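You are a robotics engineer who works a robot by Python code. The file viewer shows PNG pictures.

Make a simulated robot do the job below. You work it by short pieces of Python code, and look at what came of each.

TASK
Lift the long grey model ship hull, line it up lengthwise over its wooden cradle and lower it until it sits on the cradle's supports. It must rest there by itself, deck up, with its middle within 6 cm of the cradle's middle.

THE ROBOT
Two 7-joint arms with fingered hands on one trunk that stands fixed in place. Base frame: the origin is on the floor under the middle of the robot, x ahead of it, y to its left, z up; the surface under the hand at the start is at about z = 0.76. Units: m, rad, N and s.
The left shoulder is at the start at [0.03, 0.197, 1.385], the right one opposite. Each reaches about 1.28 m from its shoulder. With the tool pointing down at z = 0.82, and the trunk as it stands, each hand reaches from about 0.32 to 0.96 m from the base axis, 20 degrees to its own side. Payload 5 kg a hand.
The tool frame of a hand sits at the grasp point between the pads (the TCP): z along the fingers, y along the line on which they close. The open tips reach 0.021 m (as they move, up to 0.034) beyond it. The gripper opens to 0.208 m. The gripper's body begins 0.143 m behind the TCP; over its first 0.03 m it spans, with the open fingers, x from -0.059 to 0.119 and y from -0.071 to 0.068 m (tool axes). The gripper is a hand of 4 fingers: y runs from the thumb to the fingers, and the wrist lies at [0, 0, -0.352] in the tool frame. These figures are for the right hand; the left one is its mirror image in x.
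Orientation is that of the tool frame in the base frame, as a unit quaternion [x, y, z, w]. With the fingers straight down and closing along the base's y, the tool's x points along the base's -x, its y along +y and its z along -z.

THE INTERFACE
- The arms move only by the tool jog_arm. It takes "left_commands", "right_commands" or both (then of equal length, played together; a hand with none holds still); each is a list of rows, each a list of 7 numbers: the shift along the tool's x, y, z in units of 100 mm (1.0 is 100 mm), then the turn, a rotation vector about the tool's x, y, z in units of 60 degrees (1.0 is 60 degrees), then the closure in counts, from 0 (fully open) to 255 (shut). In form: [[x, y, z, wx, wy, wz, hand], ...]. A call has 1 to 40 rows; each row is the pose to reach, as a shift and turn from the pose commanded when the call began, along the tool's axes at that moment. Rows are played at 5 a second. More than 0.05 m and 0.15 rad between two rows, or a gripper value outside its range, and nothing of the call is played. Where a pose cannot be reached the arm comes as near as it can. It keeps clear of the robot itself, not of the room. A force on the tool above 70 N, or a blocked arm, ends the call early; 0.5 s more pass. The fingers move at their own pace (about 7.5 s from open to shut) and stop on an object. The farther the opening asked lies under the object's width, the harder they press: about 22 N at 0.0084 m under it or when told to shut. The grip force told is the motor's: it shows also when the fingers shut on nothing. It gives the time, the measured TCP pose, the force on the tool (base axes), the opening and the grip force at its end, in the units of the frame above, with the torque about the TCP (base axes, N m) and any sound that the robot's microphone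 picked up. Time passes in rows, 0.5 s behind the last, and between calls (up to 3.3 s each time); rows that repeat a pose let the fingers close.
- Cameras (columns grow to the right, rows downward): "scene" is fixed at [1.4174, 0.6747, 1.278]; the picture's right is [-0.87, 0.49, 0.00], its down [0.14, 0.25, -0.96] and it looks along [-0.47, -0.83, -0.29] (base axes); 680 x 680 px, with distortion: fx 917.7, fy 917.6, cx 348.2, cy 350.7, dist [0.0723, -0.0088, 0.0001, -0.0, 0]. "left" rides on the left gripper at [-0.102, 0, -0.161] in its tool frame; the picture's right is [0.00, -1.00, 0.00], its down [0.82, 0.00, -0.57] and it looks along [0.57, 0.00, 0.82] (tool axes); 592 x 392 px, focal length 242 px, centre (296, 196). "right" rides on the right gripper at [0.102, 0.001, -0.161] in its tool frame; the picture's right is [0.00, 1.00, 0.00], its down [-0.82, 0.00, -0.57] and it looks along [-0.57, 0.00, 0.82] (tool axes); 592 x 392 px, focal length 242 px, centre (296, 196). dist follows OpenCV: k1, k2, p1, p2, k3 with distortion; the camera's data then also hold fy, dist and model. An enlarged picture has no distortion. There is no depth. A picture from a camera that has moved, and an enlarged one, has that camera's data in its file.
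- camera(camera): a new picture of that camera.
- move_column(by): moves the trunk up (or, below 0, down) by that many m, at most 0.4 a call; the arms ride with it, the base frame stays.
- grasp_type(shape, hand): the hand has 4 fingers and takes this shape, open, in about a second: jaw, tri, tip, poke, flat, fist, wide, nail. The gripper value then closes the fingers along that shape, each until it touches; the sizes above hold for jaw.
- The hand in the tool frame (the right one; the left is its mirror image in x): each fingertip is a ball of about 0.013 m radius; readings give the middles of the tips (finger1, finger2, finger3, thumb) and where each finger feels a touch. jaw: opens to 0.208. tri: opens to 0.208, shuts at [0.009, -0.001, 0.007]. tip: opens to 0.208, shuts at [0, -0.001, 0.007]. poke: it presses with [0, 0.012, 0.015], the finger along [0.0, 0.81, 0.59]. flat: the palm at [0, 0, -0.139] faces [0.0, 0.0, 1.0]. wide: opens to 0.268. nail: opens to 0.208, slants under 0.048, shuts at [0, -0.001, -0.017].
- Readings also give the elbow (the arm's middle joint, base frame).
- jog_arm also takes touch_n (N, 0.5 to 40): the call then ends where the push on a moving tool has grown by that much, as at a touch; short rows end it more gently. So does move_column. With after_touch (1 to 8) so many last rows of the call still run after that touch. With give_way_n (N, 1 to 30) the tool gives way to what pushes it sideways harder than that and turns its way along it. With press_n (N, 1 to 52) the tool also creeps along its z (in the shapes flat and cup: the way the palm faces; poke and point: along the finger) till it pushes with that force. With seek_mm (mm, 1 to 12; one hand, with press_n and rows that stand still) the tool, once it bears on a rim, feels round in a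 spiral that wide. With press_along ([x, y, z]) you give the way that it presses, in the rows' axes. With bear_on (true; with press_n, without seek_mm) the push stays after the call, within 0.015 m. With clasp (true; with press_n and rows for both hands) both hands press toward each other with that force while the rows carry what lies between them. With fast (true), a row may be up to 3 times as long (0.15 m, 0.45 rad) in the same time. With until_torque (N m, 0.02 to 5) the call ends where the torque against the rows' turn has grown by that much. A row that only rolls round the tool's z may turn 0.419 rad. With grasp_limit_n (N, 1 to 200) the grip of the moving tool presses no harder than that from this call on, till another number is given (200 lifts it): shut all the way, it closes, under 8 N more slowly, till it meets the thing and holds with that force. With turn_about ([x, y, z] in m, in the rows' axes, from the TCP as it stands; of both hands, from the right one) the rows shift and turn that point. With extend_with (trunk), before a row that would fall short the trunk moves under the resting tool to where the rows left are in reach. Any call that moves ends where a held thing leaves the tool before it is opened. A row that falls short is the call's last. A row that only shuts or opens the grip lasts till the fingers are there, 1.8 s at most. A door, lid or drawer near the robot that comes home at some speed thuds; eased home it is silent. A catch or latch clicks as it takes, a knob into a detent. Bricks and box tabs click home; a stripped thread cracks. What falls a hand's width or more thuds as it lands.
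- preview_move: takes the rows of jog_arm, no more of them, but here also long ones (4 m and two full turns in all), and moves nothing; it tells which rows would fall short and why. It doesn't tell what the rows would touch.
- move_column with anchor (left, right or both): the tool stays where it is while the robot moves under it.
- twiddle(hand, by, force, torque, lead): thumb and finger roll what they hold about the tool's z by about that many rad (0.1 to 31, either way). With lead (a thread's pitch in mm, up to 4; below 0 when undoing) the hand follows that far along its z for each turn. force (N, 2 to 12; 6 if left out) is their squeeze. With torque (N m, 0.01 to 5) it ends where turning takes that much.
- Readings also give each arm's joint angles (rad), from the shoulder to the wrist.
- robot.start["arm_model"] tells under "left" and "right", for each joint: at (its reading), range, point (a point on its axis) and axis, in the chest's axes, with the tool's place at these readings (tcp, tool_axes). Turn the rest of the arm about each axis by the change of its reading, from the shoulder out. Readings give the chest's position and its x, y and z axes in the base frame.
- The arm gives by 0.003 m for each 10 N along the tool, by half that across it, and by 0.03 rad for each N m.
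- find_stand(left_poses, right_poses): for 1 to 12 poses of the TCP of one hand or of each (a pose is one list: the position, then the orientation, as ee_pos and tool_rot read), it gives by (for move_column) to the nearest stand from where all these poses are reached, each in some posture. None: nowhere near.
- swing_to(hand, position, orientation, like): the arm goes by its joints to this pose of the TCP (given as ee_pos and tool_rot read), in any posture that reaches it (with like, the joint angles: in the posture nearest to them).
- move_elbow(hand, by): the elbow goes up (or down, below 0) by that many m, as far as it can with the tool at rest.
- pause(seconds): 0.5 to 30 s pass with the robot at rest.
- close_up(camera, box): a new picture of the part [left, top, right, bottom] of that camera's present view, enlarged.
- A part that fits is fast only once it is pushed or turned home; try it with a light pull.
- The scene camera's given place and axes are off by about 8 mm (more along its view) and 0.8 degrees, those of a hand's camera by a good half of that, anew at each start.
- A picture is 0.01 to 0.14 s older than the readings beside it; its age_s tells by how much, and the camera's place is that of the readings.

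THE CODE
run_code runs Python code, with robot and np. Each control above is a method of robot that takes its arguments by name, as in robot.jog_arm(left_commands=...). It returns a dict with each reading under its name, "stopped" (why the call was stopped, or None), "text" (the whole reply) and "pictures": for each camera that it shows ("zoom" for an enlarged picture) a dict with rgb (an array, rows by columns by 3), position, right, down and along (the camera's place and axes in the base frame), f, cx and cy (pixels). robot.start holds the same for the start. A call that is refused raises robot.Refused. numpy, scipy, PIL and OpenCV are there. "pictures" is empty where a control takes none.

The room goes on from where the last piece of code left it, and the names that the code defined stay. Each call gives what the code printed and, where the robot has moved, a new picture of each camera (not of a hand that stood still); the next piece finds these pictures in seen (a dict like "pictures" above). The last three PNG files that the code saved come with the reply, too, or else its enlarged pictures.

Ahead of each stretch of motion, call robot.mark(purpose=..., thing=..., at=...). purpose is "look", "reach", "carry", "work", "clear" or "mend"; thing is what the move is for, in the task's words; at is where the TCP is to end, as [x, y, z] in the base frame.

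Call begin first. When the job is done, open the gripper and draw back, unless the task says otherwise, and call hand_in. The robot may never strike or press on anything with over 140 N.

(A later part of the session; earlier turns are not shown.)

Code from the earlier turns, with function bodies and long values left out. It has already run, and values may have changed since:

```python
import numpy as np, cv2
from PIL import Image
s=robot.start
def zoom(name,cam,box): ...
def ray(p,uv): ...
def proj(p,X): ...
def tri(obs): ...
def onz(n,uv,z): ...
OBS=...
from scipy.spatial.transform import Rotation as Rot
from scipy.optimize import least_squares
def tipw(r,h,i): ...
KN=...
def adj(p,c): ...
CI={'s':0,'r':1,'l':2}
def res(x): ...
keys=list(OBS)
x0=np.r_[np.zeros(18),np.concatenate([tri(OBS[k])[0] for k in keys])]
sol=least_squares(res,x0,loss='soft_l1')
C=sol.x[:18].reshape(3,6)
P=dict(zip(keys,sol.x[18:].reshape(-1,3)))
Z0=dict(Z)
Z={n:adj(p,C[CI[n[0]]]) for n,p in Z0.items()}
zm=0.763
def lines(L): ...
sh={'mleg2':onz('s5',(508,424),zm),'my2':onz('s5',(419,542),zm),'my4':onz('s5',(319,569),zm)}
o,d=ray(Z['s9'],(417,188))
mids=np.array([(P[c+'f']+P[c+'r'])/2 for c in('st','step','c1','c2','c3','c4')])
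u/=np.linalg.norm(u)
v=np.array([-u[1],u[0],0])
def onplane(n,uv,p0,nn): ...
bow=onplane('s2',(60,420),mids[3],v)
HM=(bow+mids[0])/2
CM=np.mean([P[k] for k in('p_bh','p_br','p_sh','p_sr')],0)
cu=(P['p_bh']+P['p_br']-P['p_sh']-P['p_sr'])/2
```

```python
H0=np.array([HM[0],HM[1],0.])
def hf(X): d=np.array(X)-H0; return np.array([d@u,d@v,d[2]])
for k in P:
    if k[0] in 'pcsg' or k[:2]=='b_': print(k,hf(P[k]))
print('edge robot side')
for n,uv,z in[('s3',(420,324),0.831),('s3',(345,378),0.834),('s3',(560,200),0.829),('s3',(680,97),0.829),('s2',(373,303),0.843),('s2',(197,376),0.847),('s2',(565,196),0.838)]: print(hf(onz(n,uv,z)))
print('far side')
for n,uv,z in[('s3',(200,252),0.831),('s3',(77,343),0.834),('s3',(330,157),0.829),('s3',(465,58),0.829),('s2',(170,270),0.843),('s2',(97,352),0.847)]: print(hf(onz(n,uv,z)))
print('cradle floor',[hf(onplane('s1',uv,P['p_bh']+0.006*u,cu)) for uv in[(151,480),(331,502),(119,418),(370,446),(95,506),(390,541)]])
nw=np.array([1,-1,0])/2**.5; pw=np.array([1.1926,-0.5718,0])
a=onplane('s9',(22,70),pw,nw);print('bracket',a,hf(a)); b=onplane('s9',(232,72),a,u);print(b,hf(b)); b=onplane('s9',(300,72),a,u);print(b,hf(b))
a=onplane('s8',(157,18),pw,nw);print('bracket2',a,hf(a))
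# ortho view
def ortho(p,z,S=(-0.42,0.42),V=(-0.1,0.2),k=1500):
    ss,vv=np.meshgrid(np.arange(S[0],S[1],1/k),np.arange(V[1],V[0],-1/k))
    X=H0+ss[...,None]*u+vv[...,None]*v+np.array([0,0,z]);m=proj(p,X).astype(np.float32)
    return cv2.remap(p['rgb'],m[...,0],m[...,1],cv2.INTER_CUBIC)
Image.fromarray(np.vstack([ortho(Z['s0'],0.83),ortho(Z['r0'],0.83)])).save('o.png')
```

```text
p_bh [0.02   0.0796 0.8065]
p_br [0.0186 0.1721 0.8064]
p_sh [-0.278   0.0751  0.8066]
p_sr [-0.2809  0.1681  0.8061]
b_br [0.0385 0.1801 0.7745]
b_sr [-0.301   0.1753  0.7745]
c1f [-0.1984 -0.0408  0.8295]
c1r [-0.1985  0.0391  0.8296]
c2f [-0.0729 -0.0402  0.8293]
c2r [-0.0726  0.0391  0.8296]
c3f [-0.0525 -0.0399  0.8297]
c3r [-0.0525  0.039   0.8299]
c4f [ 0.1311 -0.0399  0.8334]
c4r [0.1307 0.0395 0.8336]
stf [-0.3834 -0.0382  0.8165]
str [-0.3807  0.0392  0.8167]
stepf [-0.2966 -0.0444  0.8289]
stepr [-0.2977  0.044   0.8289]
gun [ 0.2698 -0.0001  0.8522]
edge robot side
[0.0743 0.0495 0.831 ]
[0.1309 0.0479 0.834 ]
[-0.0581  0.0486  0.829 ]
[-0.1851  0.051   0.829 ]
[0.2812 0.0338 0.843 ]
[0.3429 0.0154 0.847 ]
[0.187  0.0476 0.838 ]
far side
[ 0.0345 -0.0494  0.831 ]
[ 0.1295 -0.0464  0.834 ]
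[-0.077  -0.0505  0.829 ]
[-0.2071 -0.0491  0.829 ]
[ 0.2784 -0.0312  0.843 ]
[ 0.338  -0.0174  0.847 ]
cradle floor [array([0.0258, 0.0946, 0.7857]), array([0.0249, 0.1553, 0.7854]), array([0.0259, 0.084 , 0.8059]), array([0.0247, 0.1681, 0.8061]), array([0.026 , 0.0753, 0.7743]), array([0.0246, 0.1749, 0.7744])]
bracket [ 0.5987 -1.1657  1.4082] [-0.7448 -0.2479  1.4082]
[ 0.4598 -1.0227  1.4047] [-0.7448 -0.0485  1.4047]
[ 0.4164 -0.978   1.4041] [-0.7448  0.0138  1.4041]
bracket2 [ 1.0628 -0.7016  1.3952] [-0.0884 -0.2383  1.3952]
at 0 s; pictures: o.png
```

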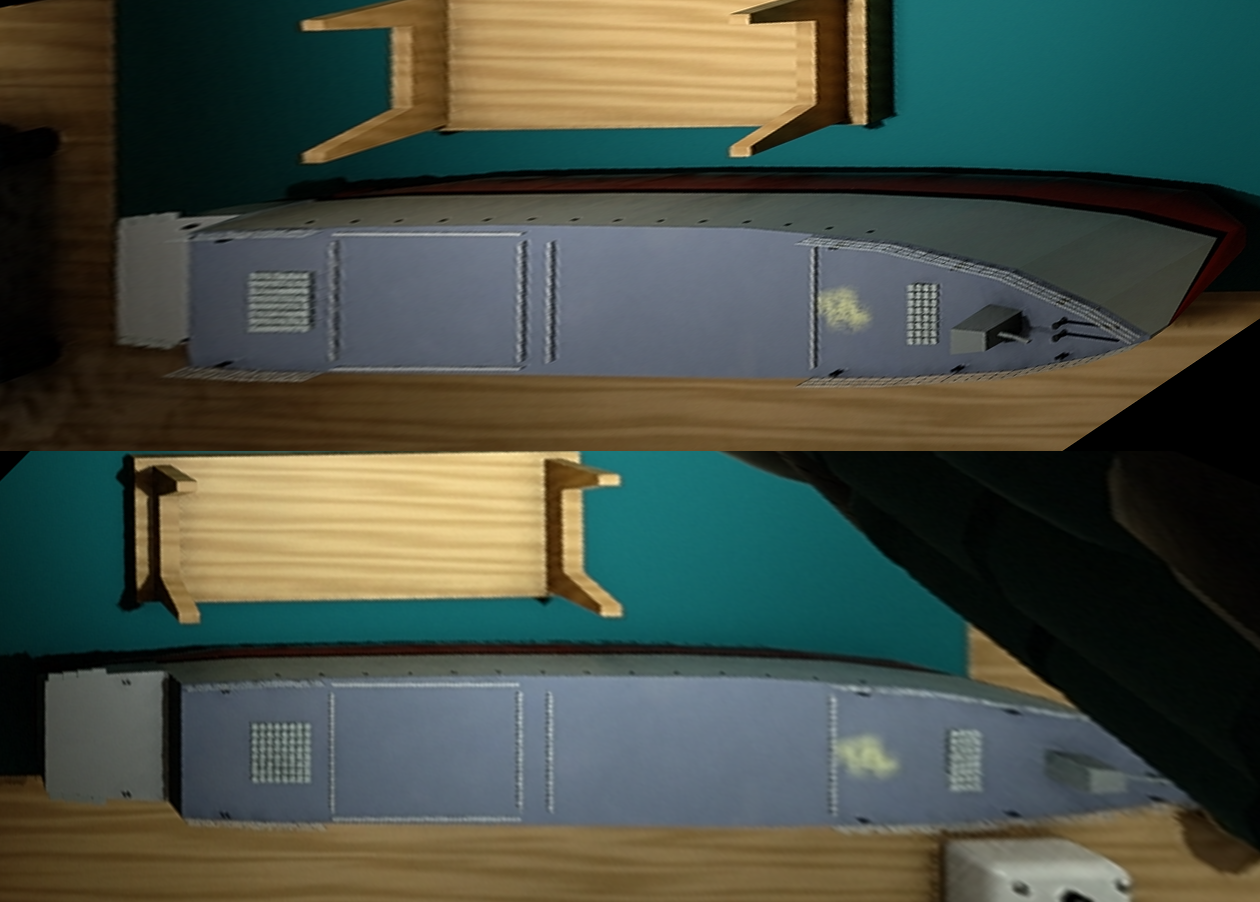

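```python
from scipy.spatial.transform import Slerp
ez=np.array([0,0,1.])
def Rg(al,be):
    al,be=np.radians([al,be]);y=-v*np.cos(be)+ez*np.sin(be);dn=-ez*np.cos(be)-v*np.sin(be)
    z=dn*np.cos(al)+u*np.sin(al);return Rot.from_matrix(np.c_[np.cross(y,z),y,z])
def hw(s_,v_,z_): return H0+s_*u+v_*v+z_*ez
def rows(p0,R0,W):
    return [[float(x) for x in np.r_[R0.inv().apply(p-p0)/0.1,(R0.inv()*R).as_rotvec()/(np.pi/3),c]] for p,R,c in W]
G=hw(-0.018,0,0.815)
for al,be in[(0,0),(10,5),(15,6),(15,10),(20,5)]:
    r=robot.find_stand(right_poses=[list(map(float,np.r_[G,Rg(al,be).as_quat()])),list(map(float,np.r_[G+0.09*ez,Rg(al,be).as_quat()]))]);print(al,be,r['text'])
print('gauge',tri([('s9',(385,612)),('rS',(62,97))]))
shd=onz('s5',(650,610),zm);t=tipw(s,'left',3);print('thumb shadow',shd,lines([ray(Z['s9'],(417,188)),(shd,t-shd)]))
print('airbrush',onz('s7',(145,290),0.77))
p0=np.array(s['right_ee_pos']);R0=Rot.from_quat(s['right_tool_rot'])
print(robot.preview_move(right_commands=rows(p0,R0,[(G+0.08*ez,Rg(15,6),85),(G,Rg(15,6),85)]))['text'])
```

```text
0 0 by: None
10 5 by: None
15 6 by: None
15 10 by: -0.1
20 5 by: None
gauge (array([ 0.3998, -0.8477,  0.9444]), [0.0011, 0.0011])
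thumb shadow [0.756  0.0007 0.763 ] [ 0.7557 -0.2815  1.299 ]
airbrush [ 0.2849 -0.7443  0.77  ]
every row is in reach
right fingertips at the last pose, as now bent (base frame): [[1.055, -0.537, 0.831], [1.03, -0.562, 0.821], [1.005, -0.588, 0.812], [0.866, -0.395, 0.799]]
at 0 s; pictures: scene
```

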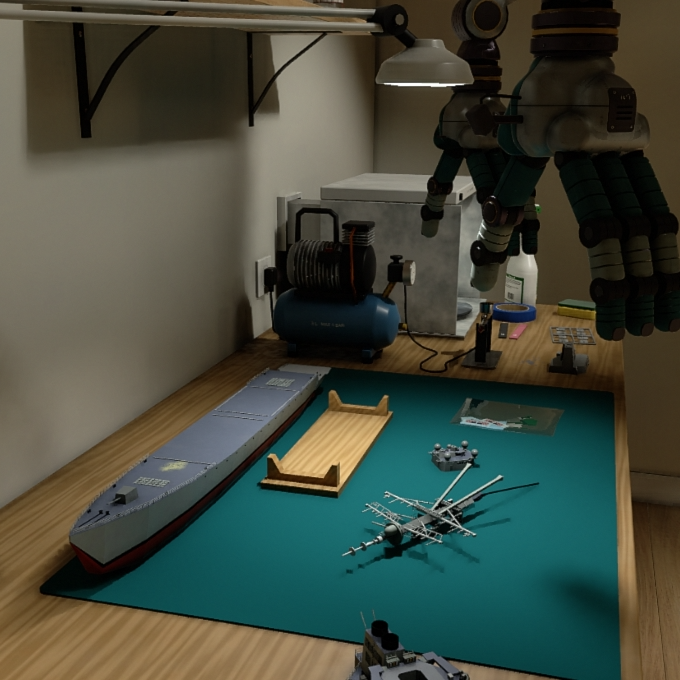

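```python
AM=s['arm_model']['right']
def fk(q,r=s):
    pts=np.array(AM['point']+[AM['tcp']]);ax=np.array(AM['axis']);T=np.array(AM['tool_axes'])
    for i in range(7):
        R=Rot.from_rotvec(ax[i]/np.linalg.norm(ax[i])*(q[i]-AM['at'][i]));o=pts[i].copy()
        pts[i+1:]=R.apply(pts[i+1:]-o)+o;ax[i:]=R.apply(ax[i:]);T=R.apply(T)
    A=np.array(r['chest axes']);return pts@A+r['chest position'],T@A
pts,T=fk(s['right_joint angles']);print(pts)
for e in(0.035,0.2,0.4,0.6,0.8):
    q=list(s['right_joint angles']);q[3]=e;p_,_=fk(q);print(e,np.linalg.norm(p_[5]-p_[1]))
SH=pts[1]
for al,be in[(15,6),(15,8),(15,9),(18,8),(18,9),(20,7),(20,8),(15,10),(15,12),(18,12),(12,10)]:
    R=Rg(al,be);w=G+R.apply([0,0,-0.352])
    r=robot.find_stand(right_poses=[list(map(float,np.r_[G,R.as_quat()])),list(map(float,np.r_[G+0.09*ez,R.as_quat()]))]);print(al,be,r['text'],w,np.linalg.norm(w-SH),np.linalg.norm(w-SH+0.12*ez))
for al,be in[(10,5),(12,6),(15,8)]:
  for dv in(0,-0.015):
    print(al,be,dv,robot.preview_move(right_commands=rows(p0,R0,[(G+0.08*ez+dv*v,Rg(al,be),85),(G+dv*v,Rg(al,be),85)]))['text'])
```

```text
[[ 0.03   -0.1343  1.2166]
 [ 0.0299 -0.1954  1.3838]
 [ 0.0629 -0.2744  1.499 ]
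 [ 0.1704 -0.479   1.7452]
 [ 0.2705 -0.537   1.6533]
 [ 0.4373 -0.5966  1.4108]
 [ 0.4374 -0.5966  1.3408]
 [ 0.4381 -0.5966  1.0586]]
0.035 0.9213674280917137
0.2 0.9240275403022964
0.4 0.9188397893337238
0.6 0.9044861261235256
0.8 0.8811106883647045
15 6 by: None [ 0.8572 -0.5195  1.1531] 0.9179629094618789 0.8953759255877184
15 8 by: None [ 0.849  -0.5111  1.1517] 0.9079692056914632 0.8849311301968718
15 9 by: -0.2 [ 0.8449 -0.5069  1.1508] 0.9030472366636325 0.8797606656866216
18 8 by: -0.2 [ 0.8369 -0.5239  1.1465] 0.9029514826150055 0.8790747819223997
18 9 by: -0.1 [ 0.8328 -0.5197  1.1457] 0.8980784098512042 0.8739500292246052
20 7 by: -0.2 [ 0.8329 -0.5365  1.1433] 0.9049404126755455 0.8806806514645346
20 8 by: -0.2 [ 0.8289 -0.5324  1.1426] 0.9000601550004357 0.875561931475513
15 10 by: -0.1 [ 0.8409 -0.5027  1.1498] 0.8981783099222282 0.8746277686187075
15 12 by: -0.1 [ 0.8327 -0.4943  1.1476] 0.8886090489798364 0.864483673247196
18 12 by: -0.2 [ 0.8208 -0.5074  1.1425] 0.8837843473339647 0.8588085017983333
12 10 by: -0.2 [ 0.8532 -0.4896  1.1541] 0.9039276739383674 0.8811081128409729
10 5 0 right hand would fall short: row 2 (row 2: the arm is stretched; short by 0.027 m and 0.0 rad; the last pose is in reach with the trunk moved by -0.05 m; with extend_with the robot looks for a place from which the rows are in reach)
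right fingertips at the last pose, as now bent (base frame): [[1.055, -0.537, 0.825], [1.03, -0.563, 0.819], [1.004, -0.589, 0.812], [0.866, -0.395, 0.801]]
10 5 -0.015 right hand would fall short: row 1, 2 (row 1: the arm is stretched; short by 0.006 m and 0.017 rad; the last pose is in reach with the trunk moved by -0.15 m; with extend_with the robot looks for a place from which the rows are in reach)
right fingertips at the last pose, as now bent (base frame): [[1.066, -0.548, 0.825], [1.04, -0.574, 0.819], [1.014, -0.6, 0.812], [0.876, -0.406, 0.801]]
12 6 0 every row is in reach
right fingertips at the last pose, as now bent (base frame): [[1.055, -0.537, 0.829], [1.03, -0.563, 0.821], [1.004, -0.589, 0.813], [0.866, -0.395, 0.799]]
12 6 -0.015 right hand would fall short: row 2 (row 2: the arm is stretched; short by 0.041 m and 0.0 rad; the last pose is in reach with the trunk moved by -0.05 m; with extend_with the robot looks for a place from which the rows are in reach)
right fingertips at the last pose, as now bent (base frame): [[1.066, -0.548, 0.829], [1.04, -0.574, 0.821], [1.015, -0.599, 0.813], [0.877, -0.406, 0.799]]
15 8 0 every row is in reach
right fingertips at the last pose, as now bent (base frame): [[1.055, -0.536, 0.835], [1.03, -0.562, 0.825], [1.005, -0.588, 0.816], [0.867, -0.396, 0.795]]
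15 8 -0.015 every row is in reach
right fingertips at the last pose, as now bent (base frame): [[1.065, -0.547, 0.835], [1.04, -0.573, 0.825], [1.016, -0.599, 0.816], [0.877, -0.407, 0.795]]
at 0 s; pictures: scene
```

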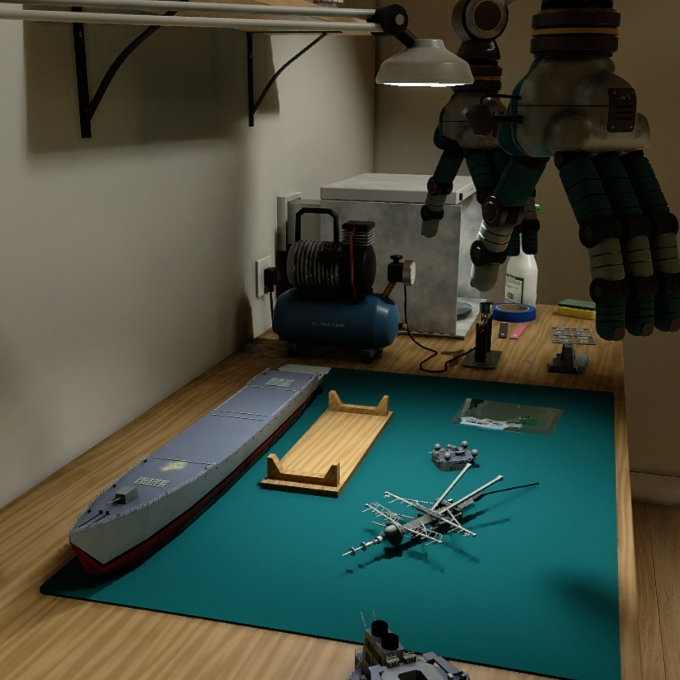

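```python
def show(r,h='right'):
    print('stopped',r['stopped'],'t',r['time_s'])
    for k in('ee_pos','tool_rot','wrist_force','moment','finger_gap','grip_force','fingertips','joint angles','elbow'): print(' ',k,r.get(h+'_'+k))
    print('  chest',r.get('chest position'),[ (k,r[k]) for k in r if 'touch' in k or 'sound' in k or 'mean' in k])
def pose(r): return np.array(r['right_ee_pos']),Rot.from_quat(r['right_tool_rot'])
def ease(n,a=0.25):
    t=(np.arange(n)+0.5)/n;w=np.minimum(1,np.minimum(t,1-t)/a);return np.cumsum(w)/w.sum()
def bez(Pn,t):
    Pn=[np.array(p,float) for p in Pn]
    while len(Pn)>1: Pn=[a*(1-t)+b*t for a,b in zip(Pn,Pn[1:])]
    return Pn[0]
RG=Rg(15,7);PRE=G+0.085*ez
robot.mark(purpose='reach',thing='long grey model ship hull',at=[float(x) for x in PRE])
r=robot.move_column(by=-0.15);show(r);print(r['left_ee_pos'])
assert r['stopped'] is None
p0,R0=pose(r);sl=Slerp([0,1],Rot.concatenate([R0,RG]))
B=[p0,p0+(PRE-p0)*0.36+0.02*ez,p0+(PRE-p0)*0.8+0.04*ez,PRE]
W=[(bez(B,t),sl(min(t,1)),80) for t in ease(24)]
rw=rows(p0,R0,W);pv=robot.preview_move(right_commands=rw)['text'];print(pv)
if 'every row is in reach' in pv:
    r=robot.jog_arm(right_commands=rw);show(r);print(r['text'])
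```

```text
stopped None t 2.4
  ee_pos [0.4407, -0.6004, 0.9054]
  tool_rot [0.0, 1.0, 0.001, -0.001]
  wrist_force [0.0, 0.6, -0.1]
  moment [-0.03, 0.01, -0.01]
  finger_gap 0.2077
  grip_force 0.1
  fingertips [[0.0371, 0.1158, 0.0087], [0.0002, 0.1157, 0.0093], [-0.037, 0.1155, 0.0093], [0.0001, -0.1189, 0.0063]]
  joint angles [0.813, 0.34, 0.093, 1.991, -0.504, 0.63, -1.918]
  elbow [0.1714, -0.4811, 1.6]
  chest [0.0042, -0.0029, 1.2342] []
[0.7509, -0.0415, 0.9361]
every row is in reach
right fingertips at the last pose, as now bent (base frame): [[1.055, -0.537, 0.918], [1.03, -0.563, 0.908], [1.005, -0.589, 0.899], [0.867, -0.396, 0.882]]
stopped None t 8.5
  ee_pos [0.947, -0.4812, 0.901]
  tool_rot [0.914, 0.38, 0.145, 0.007]
  wrist_force [-0.7, -0.3, 0.3]
  moment [-0.02, -0.04, -0.01]
  finger_gap 0.141
  grip_force 0.1
  fingertips [[0.0374, 0.0841, 0.008], [-0.0001, 0.0829, 0.0075], [-0.0368, 0.0834, 0.0087], [0.0006, -0.0869, 0.0058]]
  joint angles [0.248, 1.04, -0.248, 0.841, 0.099, 0.927, 0.349]
  elbow [0.4494, -0.3782, 1.3886]
  chest [0.005, -0.0019, 1.2327] []
time_s: 8.5
left_ee_pos: [0.7511, -0.0417, 0.9343]
left_tool_rot: [-0.001, 1.0, 0.001, -0.001]
left_wrist_force: [0.1, -0.1, 0.5]
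left_moment: [0.0, 0.05, 0.0]
left_finger_gap: 0.2079
left_grip_force: 0.1
left_shape: jaw
left_fingertips: [[-0.0372, 0.1169, 0.0078], [-0.0002, 0.1166, 0.007], [0.0376, 0.1168, 0.0081], [-0.0001, -0.1202, 0.0058]]
left_joint angles: [-0.342, 0.932, -0.024, 1.412, -0.387, 0.949, 2.149]
left_elbow: [0.4157, 0.1517, 1.5159]
right_ee_pos: [0.947, -0.4812, 0.901]
right_tool_rot: [0.914, 0.38, 0.145, 0.007]
right_wrist_force: [-0.7, -0.3, 0.3]
right_moment: [-0.02, -0.04, -0.01]
right_finger_gap: 0.141
right_grip_force: 0.1
right_shape: jaw
right_fingertips: [[0.0374, 0.0841, 0.008], [-0.0001, 0.0829, 0.0075], [-0.0368, 0.0834, 0.0087], [0.0006, -0.0869, 0.0058]]
right_joint angles: [0.248, 1.04, -0.248, 0.841, 0.099, 0.927, 0.349]
right_elbow: [0.4494, -0.3782, 1.3886]
right joints allow a turn about the tool's z of: [2.967, -3.665]
trunk travel left (down, up): [-0.087, 0.403]
chest position: [0.005, -0.0019, 1.2327]
chest axes: [[1.0, 0.0, -0.0051], [0.0, 1.0, 0.0017], [0.0051, -0.0017, 1.0]]
at 8 s; pictures: scene, right, left
```

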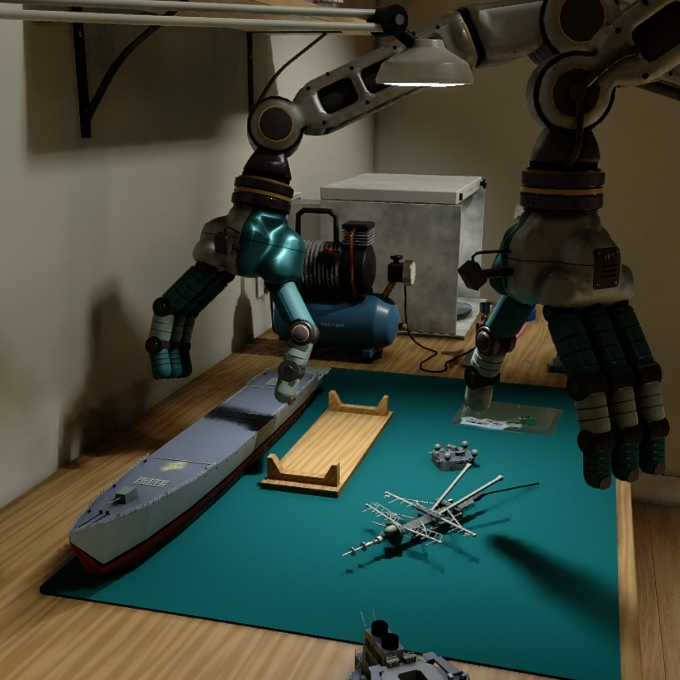

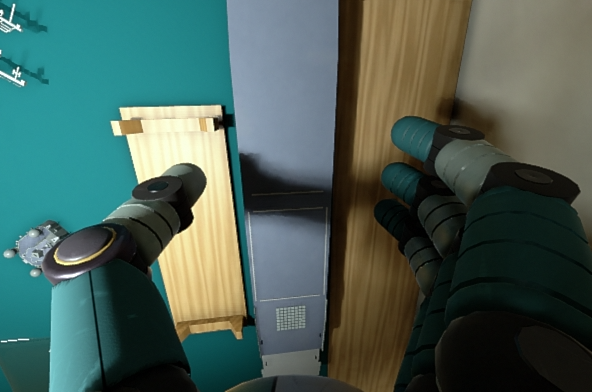

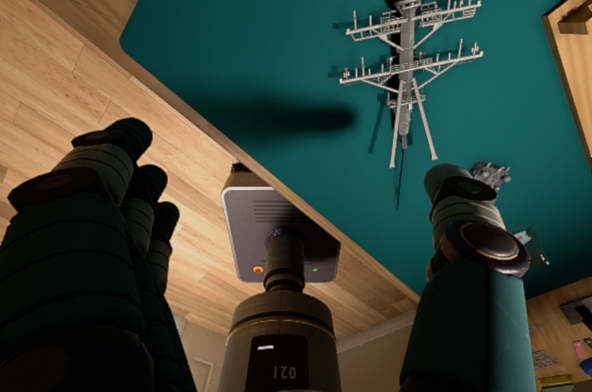

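```python
rPRE=r; cmd=(PRE.copy(),RG)
def zoomraw(name,cam,box):
    z=robot.close_up(camera=cam,box=box)['pictures']['zoom']; Z0[name]=z
    Image.fromarray(z['rgb']).save(name+'.png'); return z
zoomraw('ra','right',[100,80,340,240]);zoomraw('rb','right',[160,272,340,392]);zoomraw('sa','scene',[130,290,350,510])
for n in('ra','rb'):
    Image.fromarray(cv2.resize(Z0[n]['rgb'],None,fx=2,fy=2,interpolation=cv2.INTER_CUBIC)).save(n+'.png')
    print(n,{k:np.round(2*proj(Z0[n],P[k])) for k in('p_bh','p_br','p_sh','p_sr','b_br','c1f','c1r','c2f','c2r','c3f','c3r')})
print([proj(adj(Z0['sa'],C[0]),tipw(r,'right',i)) for i in range(4)])
```

```text
ra {'p_bh': array([551., 236.]), 'p_br': array([ 94., 248.]), 'p_sh': array([ 686., 1258.]), 'p_sr': array([ 365., 1298.]), 'b_br': array([114., 147.]), 'c1f': array([1087., 1068.]), 'c1r': array([ 791., 1096.]), 'c2f': array([1102.,  644.]), 'c2r': array([762., 661.]), 'c3f': array([1104.,  564.]), 'c3r': array([757., 579.])}
rb {'p_bh': array([ 342., -939.]), 'p_br': array([-268., -923.]), 'p_sh': array([521., 423.]), 'p_sr': array([ 93., 476.]), 'b_br': array([ -241., -1059.]), 'c1f': array([1057.,  170.]), 'c1r': array([661., 207.]), 'c2f': array([1076., -395.]), 'c2r': array([ 623., -373.]), 'c3f': array([1079., -503.]), 'c3r': array([ 616., -482.])}
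[array([ 94.1537, 251.4131]), array([131.6658, 249.4323]), array([162.552 , 250.3597]), array([475.9251, 322.9336])]
at 8 s; pictures: sa.png, ra.png, rb.png
```

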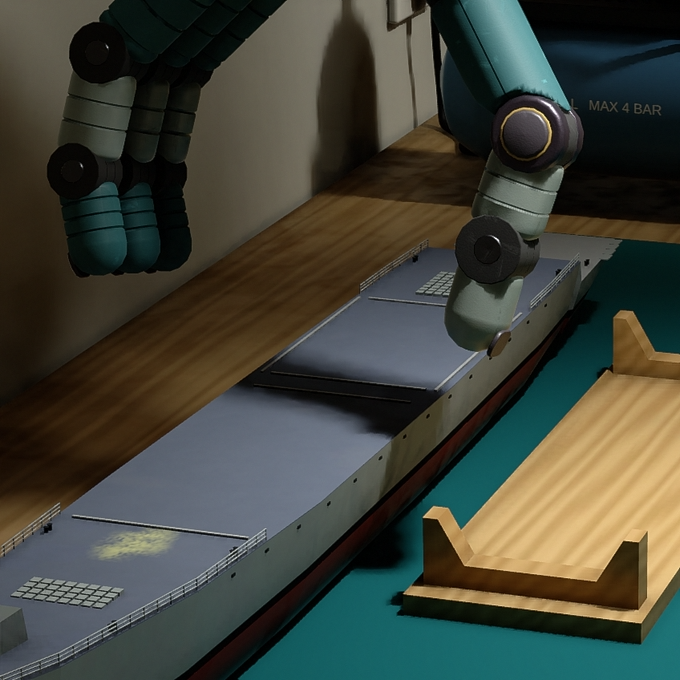

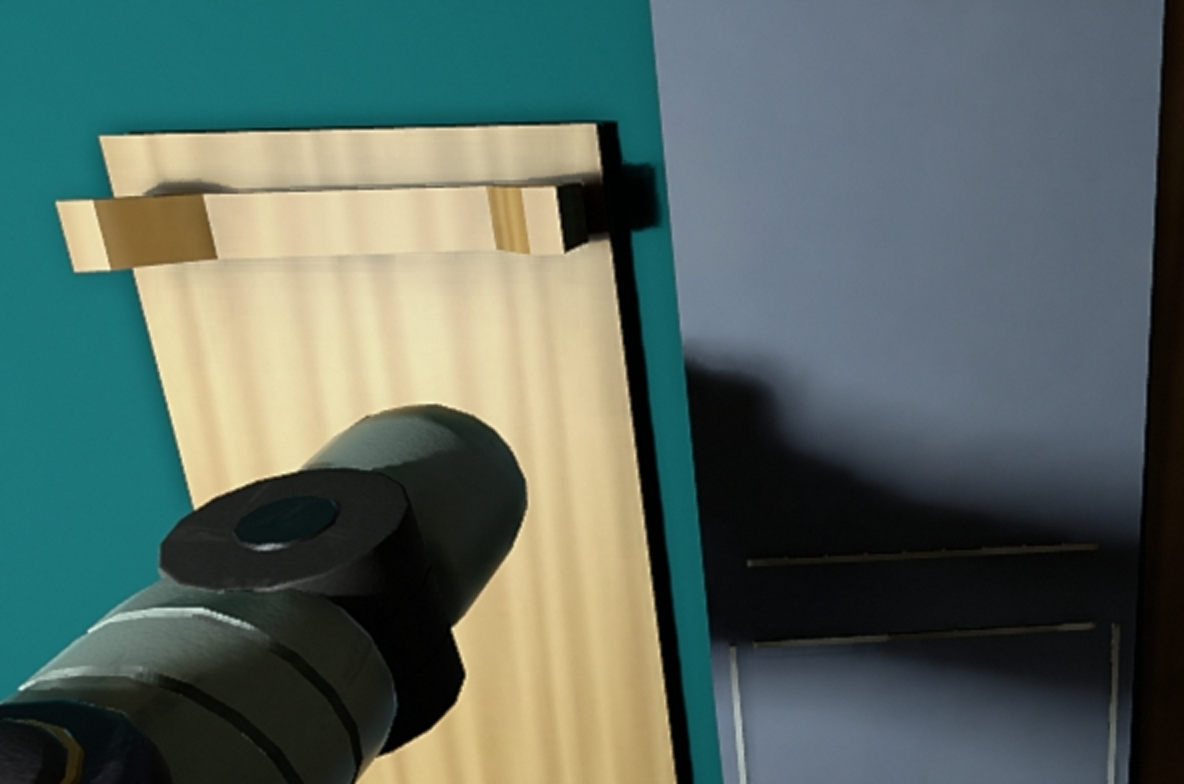

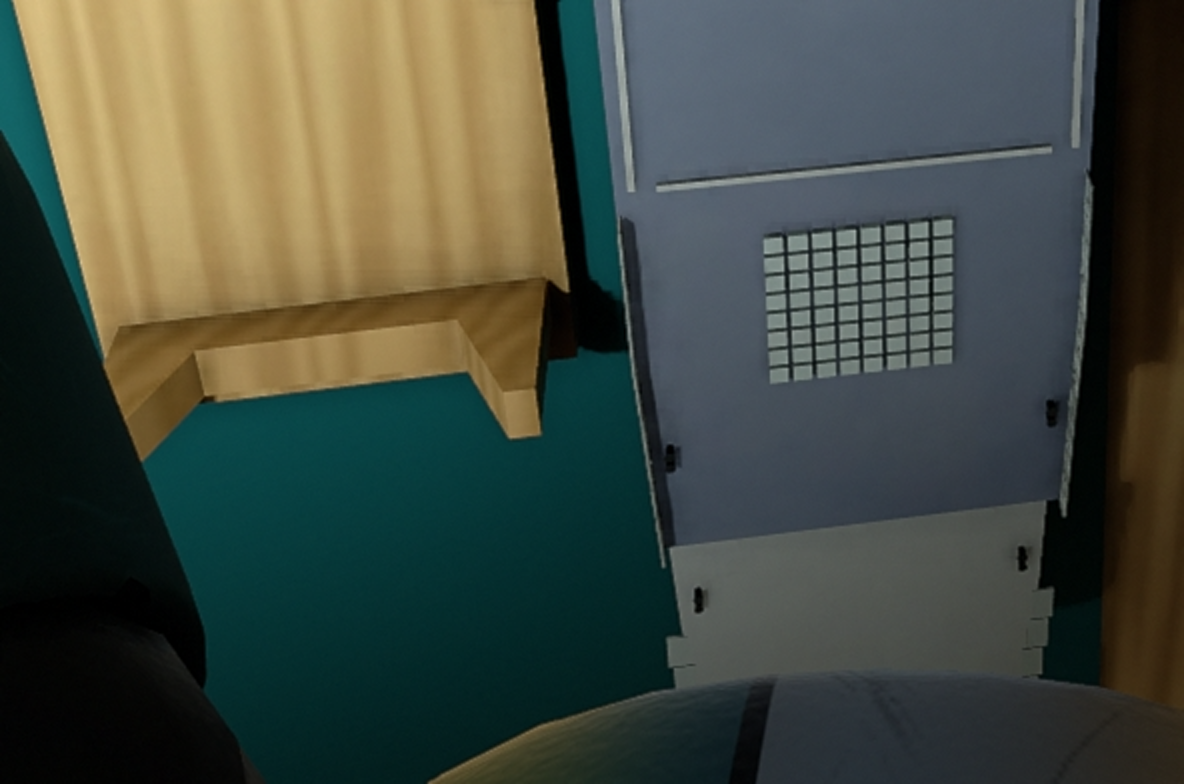

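```python
def h2(uv): return (uv[0]/2-0.25,uv[1]/2-0.25)
for k,n,uv in[('p_bh','ra',(543,219)),('p_br','ra',(83,236)),('b_br','ra',(99,136)),('c2f','ra',(1094,627)),('c2r','ra',(754,644)),('c3f','ra',(1097,547)),('c3r','ra',(748,563)),('p_sh','rb',(522,414)),('c1f','rb',(1052,150)),('c1r','rb',(657,188)),('stepf','rb',(1061,499)),('stepr','rb',(662,548))]:
    OBS[k].append((n,h2(uv)))
KN+=[('sa',(95,247),tipw(rPRE,'right',0)),('sa',(474,322),tipw(rPRE,'right',3))]
def adj2(p,c):
    A=np.c_[p['right'],p['down'],p['along']];return adj(p,np.r_[A@c[:3],A@c[3:]])
def cams(x):
    C=x[:24].reshape(4,6)
    return {n:adj2(p,C[CI[n[0]]]+(C[3] if n[0]=='r' and n[1] not in 'abcdefgh' else 0)) for n,p in Z0.items()}
def res2(x):
    C=x[:24].reshape(4,6);X=dict(zip(keys,x[24:].reshape(-1,3)));r=[];A=cams(x)
    for k in keys:
        for n,uv in OBS[k]: r+=list((proj(A[n],X[k])-uv)/(2.0 if n[0]=='s' else 1.2))
    for n,uv,Xk in KN: r+=list((proj(A[n],Xk)-uv)/4)
    r+=list(C[0,:3]/0.007)+list(C[0,3:]/0.015)
    for i in(1,2): r+=list(C[i,:3]/0.004)+list(C[i,3:]/0.008)
    r+=list(C[3,:3]/0.0015)+list(C[3,3:]/0.003)
    ps=[X[k][2] for k in('p_bh','p_br','p_sh','p_sr')]
    r+=list((np.array(ps)-np.mean(ps))/0.0005)+[(X['b_br'][2]-X['b_sr'][2])/0.0005]
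    for c in('c1','c2','c3','c4','st','step'): r+=[(X[c+'f'][2]-X[c+'r'][2])/0.001]
    return np.array(r)
sol=least_squares(res2,np.r_[np.zeros(24),np.concatenate([P[k] for k in keys])],loss='soft_l1');XS=sol.x
print(sol.cost,XS[:24].reshape(4,6));Z=cams(XS);P=dict(zip(keys,XS[24:].reshape(-1,3)))
for k in P:
    if k[0] in 'pcsg' or k[:2]=='b_': print(k,hf(P[k]))
print('edges',[hf(onz('ra',h2(uv),P['c3f'][2]-0.001)) for uv in[(650,0),(688,400),(720,780),(1163,0),(1146,400),(1130,780)]])
print('base corner',hf(onz('ra',h2((596,124)),P['b_br'][2])))
print('tips',[hf(tipw(rPRE,'right',i)) for i in range(4)])
```

```text
16.521750301158548 [[ 0.0004 -0.0031 -0.0027  0.0257  0.0067 -0.0093]
 [ 0.0009  0.0034  0.0002  0.002   0.0004  0.0076]
 [ 0.0027  0.0006  0.0007 -0.0076  0.0051  0.0024]
 [ 0.0003  0.0005 -0.0005 -0.0002  0.0007 -0.0008]]
p_bh [0.0214 0.0801 0.8063]
p_br [0.0197 0.1727 0.8063]
p_sh [-0.2772  0.0755  0.8065]
p_sr [-0.2796  0.1687  0.8061]
b_br [0.0396 0.1811 0.7746]
b_sr [-0.2997  0.176   0.7746]
c1f [-0.197  -0.0399  0.829 ]
c1r [-0.1969  0.0399  0.8292]
c2f [-0.0717 -0.0392  0.8288]
c2r [-0.0711  0.04    0.8292]
c3f [-0.0515 -0.0391  0.8293]
c3r [-0.0513  0.0399  0.8296]
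c4f [ 0.1322 -0.039   0.8329]
c4r [0.1318 0.0403 0.8331]
stf [-0.382  -0.0374  0.8161]
str [-0.3793  0.0399  0.8164]
stepf [-0.2955 -0.044   0.8286]
stepr [-0.2961  0.0447  0.8285]
gun [0.2708 0.0007 0.8517]
edges [array([0.0622, 0.0505, 0.8283]), array([-0.0146,  0.0501,  0.8283]), array([-0.1059,  0.0505,  0.8283]), array([ 0.0625, -0.0496,  0.8283]), array([-0.0181, -0.0496,  0.8283]), array([-0.1139, -0.0496,  0.8283])]
base corner [0.0412 0.0716 0.7746]
tips [array([ 0.0202, -0.0827,  0.9134]), array([-0.0161, -0.0827,  0.904 ]), array([-0.0512, -0.0845,  0.8934]), array([-0.016 ,  0.0861,  0.8849])]
at 8 s; pictures: none, as the robot has not moved
```

```python
def go(W,**kw):
    global cmd,r
    rw=rows(cmd[0],cmd[1],W)
    r=robot.jog_arm(right_commands=rw,**kw);show(r)
    cmd=(W[-1][0].copy(),W[-1][1]) if r['stopped'] is None else pose(r)
    print('  tips',[hf(tipw(r,'right',i)) for i in range(4)])
    return r
G=hw(-0.018,-0.0015,0.809)
robot.mark(purpose='reach',thing='long grey model ship hull',at=[float(x) for x in G])
W=[(PRE+(G-PRE)*t,RG,100) for t in ease(10,0.35)]
go(W)
if r['stopped'] is None:
    go([(G,RG,255),(G,RG,255)]);print(r['text'])
```

```text
stopped None t 10.9
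  ee_pos [0.9482, -0.4823, 0.8108]
  tool_rot [0.914, 0.38, 0.144, 0.005]
  wrist_force [-0.3, 0.2, -0.1]
  moment [-0.02, -0.03, 0.01]
  finger_gap 0.1248
  grip_force 0.0
  fingertips [[0.0368, 0.0747, 0.0084], [0.0001, 0.0757, 0.0077], [-0.0371, 0.0748, 0.0084], [-0.0002, -0.0781, 0.0047]]
  joint angles [0.293, 1.157, -0.23, 0.799, 0.11, 0.85, 0.325]
  elbow [0.4645, -0.384, 1.3306]
  chest [0.005, -0.002, 1.2327] []
  tips [array([ 0.0199, -0.0751,  0.8211]), array([-0.0157, -0.0772,  0.8124]), array([-0.0514, -0.0776,  0.802 ]), array([-0.017 ,  0.0759,  0.797 ])]
stopped None t 13.5
  ee_pos [0.9481, -0.4823, 0.8105]
  tool_rot [0.914, 0.381, 0.143, 0.005]
  wrist_force [0.5, 1.4, 0.1]
  moment [0.0, 0.03, 0.0]
  finger_gap 0.0859
  grip_force 22.4
  fingertips [[0.0368, 0.0594, 0.0084], [0.0002, 0.0562, 0.0081], [-0.0367, 0.0521, 0.0078], [0.0001, -0.0579, 0.0051]]
  joint angles [0.293, 1.157, -0.232, 0.798, 0.108, 0.85, 0.326]
  elbow [0.4645, -0.384, 1.3306]
  chest [0.0052, -0.002, 1.2327] [('left_mean force', [0.05, -0.03, -0.05]), ('right_mean force', [0.07, -0.17, -0.02]), ('right_touch', [[0.038, 0.0497, 0.0048], [0.0013, 0.0459, 0.0046], [-0.0354, 0.043, 0.0048], [0.0004, -0.0458, 0.0041]])]
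  tips [array([ 0.0199, -0.0598,  0.8189]), array([-0.0155, -0.0578,  0.8094]), array([-0.0512, -0.0549,  0.7997]), array([-0.0168,  0.0559,  0.7988])]
time_s: 13.5
left_ee_pos: [0.7511, -0.0417, 0.9343]
left_tool_rot: [-0.001, 1.0, 0.001, -0.001]
left_wrist_force: [0.2, 0.0, -1.3]
left_mean force: [0.05, -0.03, -0.05]
left_moment: [0.01, 0.0, -0.01]
left_finger_gap: 0.2079
left_grip_force: 0.0
left_shape: jaw
left_fingertips: [[-0.0372, 0.1169, 0.0078], [-0.0002, 0.1166, 0.007], [0.0376, 0.1168, 0.0081], [-0.0001, -0.1202, 0.0058]]
left_joint angles: [-0.342, 0.93, -0.024, 1.412, -0.387, 0.948, 2.149]
left_elbow: [0.4157, 0.1517, 1.5159]
right_ee_pos: [0.9481, -0.4823, 0.8105]
right_tool_rot: [0.914, 0.381, 0.143, 0.005]
right_wrist_force: [0.5, 1.4, 0.1]
right_mean force: [0.07, -0.17, -0.02]
right_moment: [0.0, 0.03, 0.0]
right_finger_gap: 0.0859
right_grip_force: 22.4
right_shape: jaw
right_fingertips: [[0.0368, 0.0594, 0.0084], [0.0002, 0.0562, 0.0081], [-0.0367, 0.0521, 0.0078], [0.0001, -0.0579, 0.0051]]
right_touch: [[0.038, 0.0497, 0.0048], [0.0013, 0.0459, 0.0046], [-0.0354, 0.043, 0.0048], [0.0004, -0.0458, 0.0041]]
right_joint angles: [0.293, 1.157, -0.232, 0.798, 0.108, 0.85, 0.326]
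right_elbow: [0.4645, -0.384, 1.3306]
right joints allow a turn about the tool's z of: [2.967, -3.665]
trunk travel left (down, up): [-0.087, 0.403]
chest position: [0.0052, -0.002, 1.2327]
chest axes: [[1.0, 0.0, -0.0052], [0.0, 1.0, 0.0018], [0.0052, -0.0018, 1.0]]
at 14 s; pictures: scene, right
```

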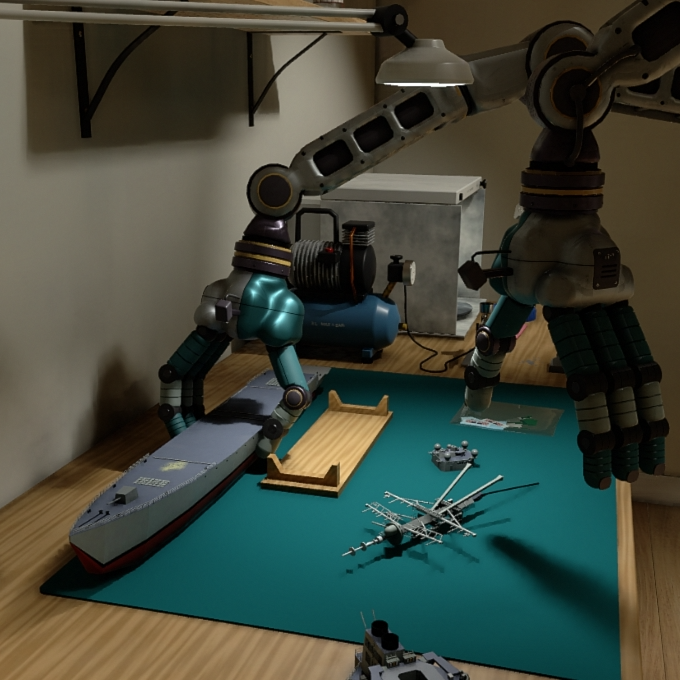

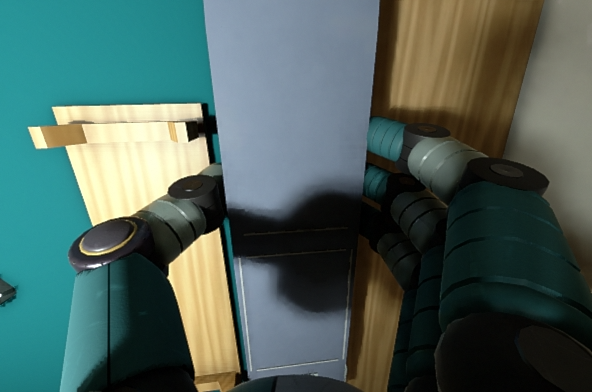

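```python
rG=r;picG=seen['right']
robot.mark(purpose='carry',thing='long grey model ship hull',at=[float(x) for x in G+0.03*ez])
go([(G+0.03*ez*t,RG,255) for t in ease(7,0.4)])
print('moment in hull axes',np.array(r['right_moment'])@u,np.array(r['right_moment'])@v)
zoomraw('sb','scene',[40,330,420,620])
```

```text
stopped None t 15.2
  ee_pos [0.9476, -0.4829, 0.8412]
  tool_rot [0.914, 0.38, 0.143, 0.006]
  wrist_force [0.1, -0.3, -4.3]
  moment [-0.06, 0.02, 0.0]
  finger_gap 0.0859
  grip_force 21.9
  fingertips [[0.0368, 0.0594, 0.0084], [0.0002, 0.0562, 0.0081], [-0.0367, 0.0521, 0.0078], [0.0001, -0.0579, 0.0051]]
  joint angles [0.278, 1.117, -0.237, 0.817, 0.103, 0.873, 0.335]
  elbow [0.4587, -0.3805, 1.3523]
  chest [0.0055, -0.0022, 1.2327] [('right_touch', [[0.0372, 0.0489, 0.0048], [0.0015, 0.0462, 0.0052], [-0.0355, 0.0422, 0.0051], [0.0002, -0.0459, 0.0043]])]
  tips [array([ 0.019 , -0.0599,  0.8497]), array([-0.0164, -0.0579,  0.8402]), array([-0.0521, -0.055 ,  0.8305]), array([-0.0174,  0.0557,  0.8294])]
moment in hull axes -0.02910948897337917 0.056148353953688765
at 15 s; pictures: scene, right, sb.png
```

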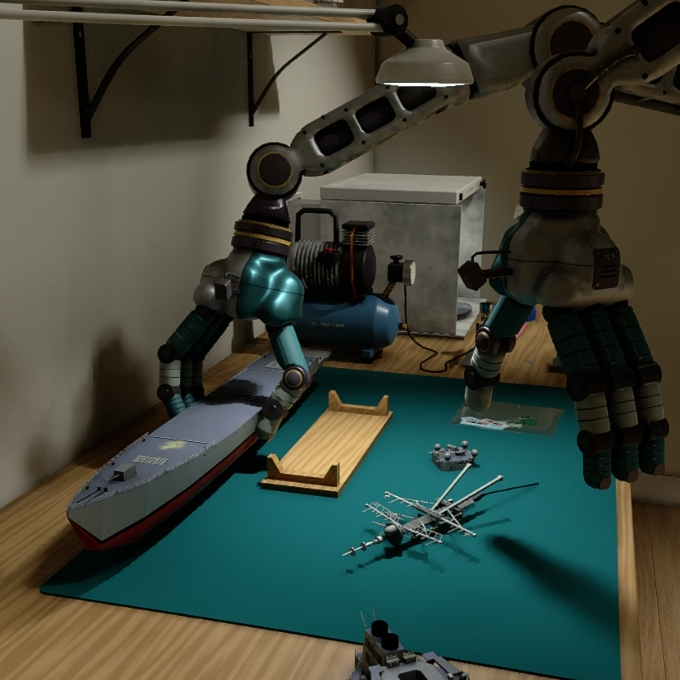

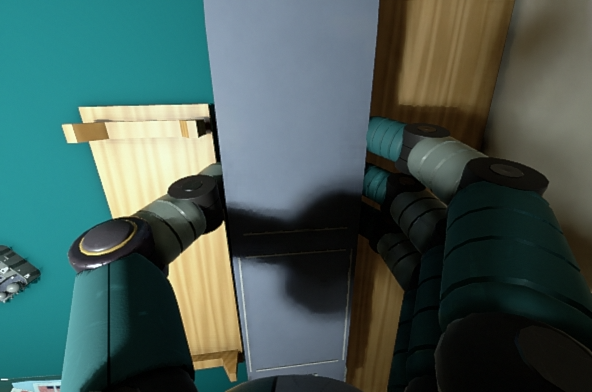

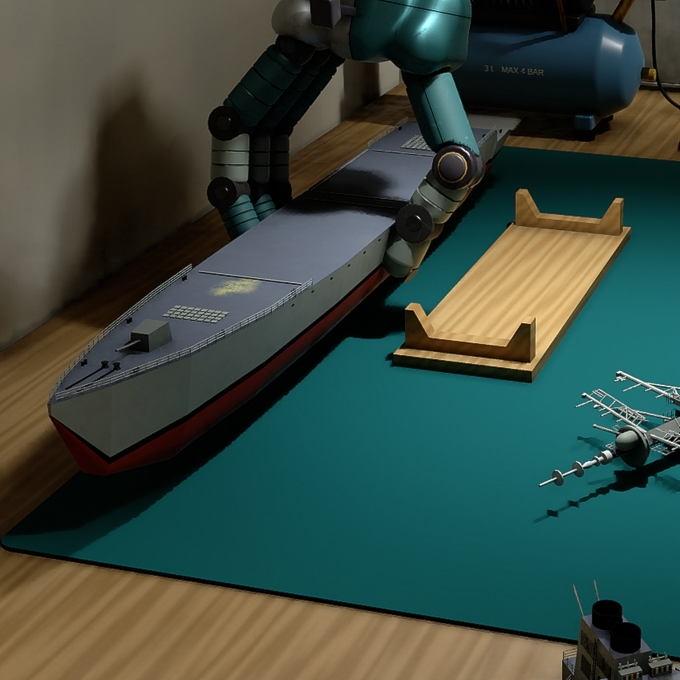

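```python
zoomraw('sc','scene',[255,250,425,420]);Z=cams(XS)
print('feet',[hf(onz('s0',uv,0.76)) for uv in[(450,128),(586,140),(606,130)]],hf(onz('rS',(155,123),0.775)))
# tank silhouette from the first right-hand picture, at several heights
for z_ in(0.82,0.84,0.86,0.88): print(z_,[hf(onz('rS',uv,z_))[:2] for uv in[(148,130),(135,157),(143,105),(100,75)]])
for s_ in(-0.56,-0.6,-0.64): print(s_,[hf(onplane('s0',uv,hw(s_,0,0),u)) for uv in[(520,18),(520,112),(415,60),(643,70)]])
CM=np.mean([P[k] for k in('p_bh','p_br','p_sh','p_sr')],0);cu=(P['p_bh']+P['p_br']-P['p_sh']-P['p_sr'])/2
hu=(P['c4f']+P['c4r']-P['stepf']-P['stepr'])/2
dyaw=np.arctan2(cu[1],cu[0])-np.arctan2(hu[1],hu[0]);print(hf(CM),np.degrees(dyaw))
# hull in the hand now
zoomraw('rc','right',[190,215,400,385]);Z=cams(XS)
pn,Rn=pose(r);pg,Rg_=pose(rG)
def held(X,r): pn,Rn=pose(r);return pn+(Rn*Rg_.inv()).apply(X-pg)
print({k:np.round(2*proj(Z['rc'],held(P[k],r))) for k in('c1f','c1r','c2f','c2r','c3f','c3r')})
Image.fromarray(cv2.resize(Z0['rc']['rgb'],None,fx=2,fy=2,interpolation=cv2.INTER_CUBIC)).save('rc.png')
print({k:np.round(proj(Z['sb'],held(X,r)),1) for k,X in[('c4f',P['c4f']),('c4r',P['c4r']),('bow',bow),('str',P['str'])]})
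```

```text
feet [array([-0.6168, -0.1146,  0.76  ]), array([-0.6177,  0.0484,  0.76  ]), array([-0.6653,  0.0597,  0.76  ])] [-0.6118  0.0537  0.775 ]
0.82 [array([-0.6064,  0.063 ]), array([-0.5996, -0.0003]), array([-0.6308,  0.0957]), array([-0.695 ,  0.0917])]
0.84 [array([-0.6028,  0.0767]), array([-0.5963,  0.0166]), array([-0.6259,  0.1077]), array([-0.6869,  0.1039])]
0.86 [array([-0.5991,  0.0904]), array([-0.593 ,  0.0335]), array([-0.621 ,  0.1198]), array([-0.6788,  0.1162])]
0.88 [array([-0.5954,  0.1041]), array([-0.5897,  0.0504]), array([-0.6162,  0.1318]), array([-0.6706,  0.1285])]
-0.56 [array([-0.56  , -0.0131,  0.9086]), array([-0.56  , -0.0125,  0.8026]), array([-0.56  , -0.1354,  0.8523]), array([-0.56  ,  0.1253,  0.8611])]
-0.6 [array([-0.6   , -0.0254,  0.8997]), array([-0.6   , -0.0247,  0.7913]), array([-0.6   , -0.1506,  0.8421]), array([-0.6   ,  0.1164,  0.8512])]
-0.64 [array([-0.64  , -0.0376,  0.8909]), array([-0.64  , -0.0369,  0.7799]), array([-0.64  , -0.1657,  0.8319]), array([-0.64  ,  0.1074,  0.8412])]
[-0.1289  0.1243  0.8063] 0.7810415925461565
{'c1f': array([793., 674.]), 'c1r': array([414., 723.]), 'c2f': array([825., 164.]), 'c2r': array([365., 197.]), 'c3f': array([832.,  62.]), 'c3r': array([355.,  93.])}
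{'c4f': array([199. , 268.1]), 'c4r': array([301.8, 280. ]), 'bow': array([ 48.2, 395.3]), 'str': array([518.1, 118.3])}
at 15 s; pictures: sc.png, rc.png
```

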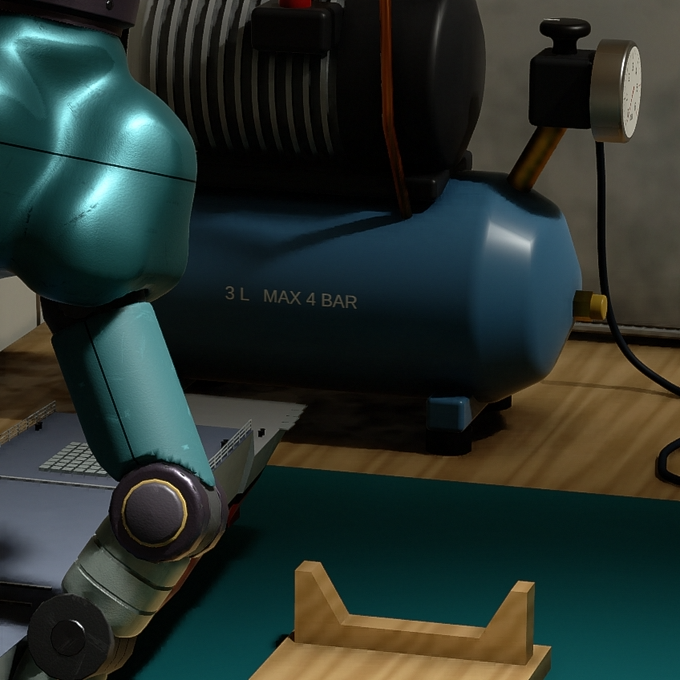

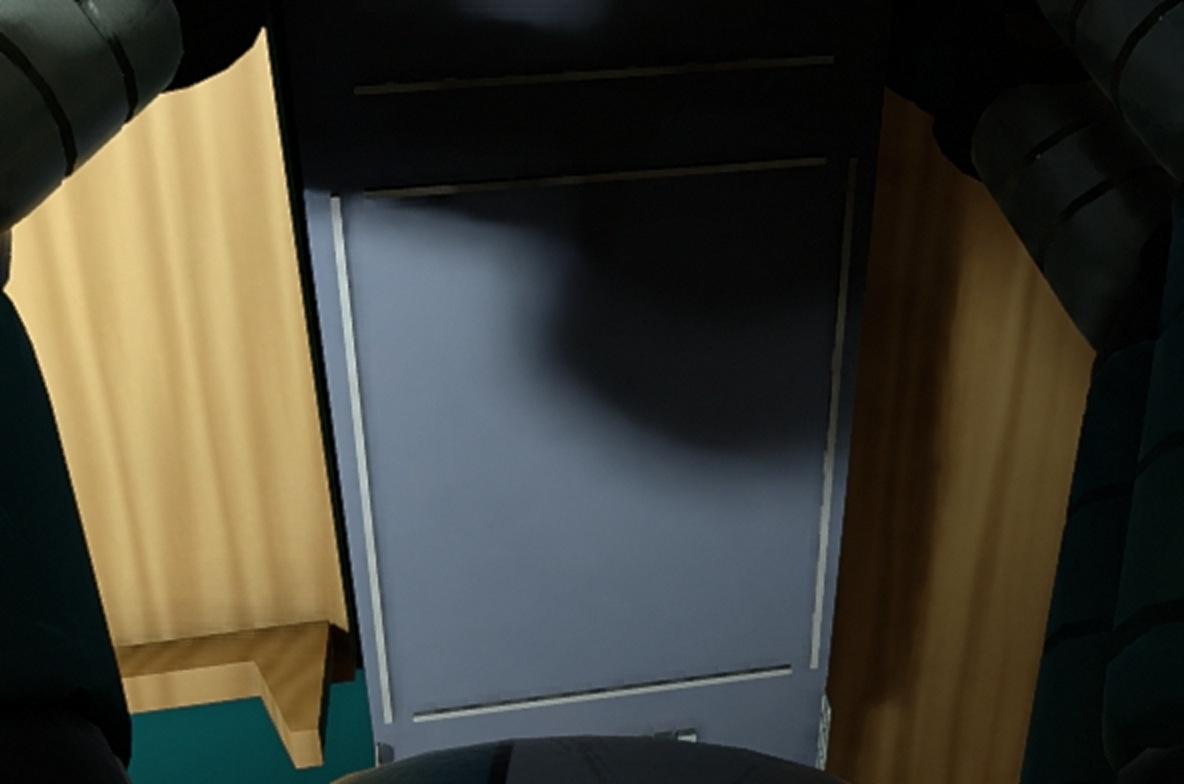

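```python
HMid=hw(0.001,0.0004,0);Ry=Rot.from_rotvec([0,0,dyaw]);CM0=np.array([CM[0],CM[1],0])
T0=CM0+Ry.apply(G-HMid);RT=Ry*RG   # tool pose over the cradle at the pick height
a=G+0.03*ez;b=T0+0.058*ez;d=T0-G
B=[a,G+0.085*ez,G+0.25*d+0.10*ez,G+0.8*d+0.09*ez,T0+0.085*ez,b]
tt=np.linspace(0,1,400);pp=np.array([bez(B,t) for t in tt]);L=np.r_[0,np.cumsum(np.linalg.norm(np.diff(pp,axis=0),axis=1))]
sl=Slerp([0,1],Rot.concatenate([RG,RT]))
W=[(bez(B,np.interp(e*L[-1],L,tt)),sl(min(e,1)),255) for e in ease(20,0.3)]
print(np.array([hf(w[0])-hf(G) for w in W]))
pv=robot.preview_move(right_commands=rows(*cmd,W))['text'];print(pv)
if 'every row is in reach' in pv:
    robot.mark(purpose='carry',thing='long grey model ship hull',at=[float(x) for x in b])
    go(W)
    zoomraw('sd','scene',[150,300,450,600]);zoomraw('se','scene',[245,360,405,520]);zoomraw('rd','right',[190,215,400,385])
```

```text
[[-0.      0.      0.0313]
 [-0.0001  0.0001  0.0353]
 [-0.0007  0.0007  0.0419]
 [-0.0024  0.0023  0.0509]
 [-0.0065  0.0062  0.0614]
 [-0.0141  0.0134  0.0716]
 [-0.0243  0.0231  0.0792]
 [-0.0353  0.0336  0.084 ]
 [-0.0466  0.0444  0.0868]
 [-0.0582  0.0553  0.0883]
 [-0.0697  0.0663  0.0887]
 [-0.0813  0.0773  0.0882]
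 [-0.0928  0.0883  0.0867]
 [-0.1042  0.0992  0.0841]
 [-0.1144  0.1089  0.0803]
 [-0.1223  0.1164  0.0753]
 [-0.1274  0.1212  0.0692]
 [-0.1295  0.1232  0.0633]
 [-0.1299  0.1236  0.0593]
 [-0.1299  0.1236  0.058 ]]
every row is in reach
right fingertips at the last pose, as now bent (base frame): [[0.837, -0.499, 0.878], [0.811, -0.523, 0.867], [0.783, -0.546, 0.858], [0.73, -0.443, 0.857]]
stopped None t 19.8
  ee_pos [0.7677, -0.4839, 0.8685]
  tool_rot [0.91, 0.388, 0.144, 0.007]
  wrist_force [-0.5, -0.2, -4.2]
  moment [-0.04, 0.05, 0.0]
  finger_gap 0.0859
  grip_force 22.0
  fingertips [[0.0368, 0.0594, 0.0084], [0.0, 0.0548, 0.0089], [-0.0367, 0.0521, 0.0078], [-0.0001, -0.059, 0.0049]]
  joint angles [0.298, 0.712, -0.222, 1.562, 0.093, 0.524, 0.204]
  elbow [0.3578, -0.4153, 1.5123]
  chest [0.0047, -0.0023, 1.2327] [('right_touch', [[0.0382, 0.0498, 0.0053], [0.0009, 0.0458, 0.0048], [-0.036, 0.0425, 0.0049], [0.0004, -0.0458, 0.0042]])]
  tips [array([-0.1097,  0.0654,  0.8773]), array([-0.1452,  0.0681,  0.8668]), array([-0.1809,  0.069 ,  0.8581]), array([-0.1484,  0.1814,  0.8564])]
at 20 s; pictures: scene, right, sd.png, se.png, rd.png
```

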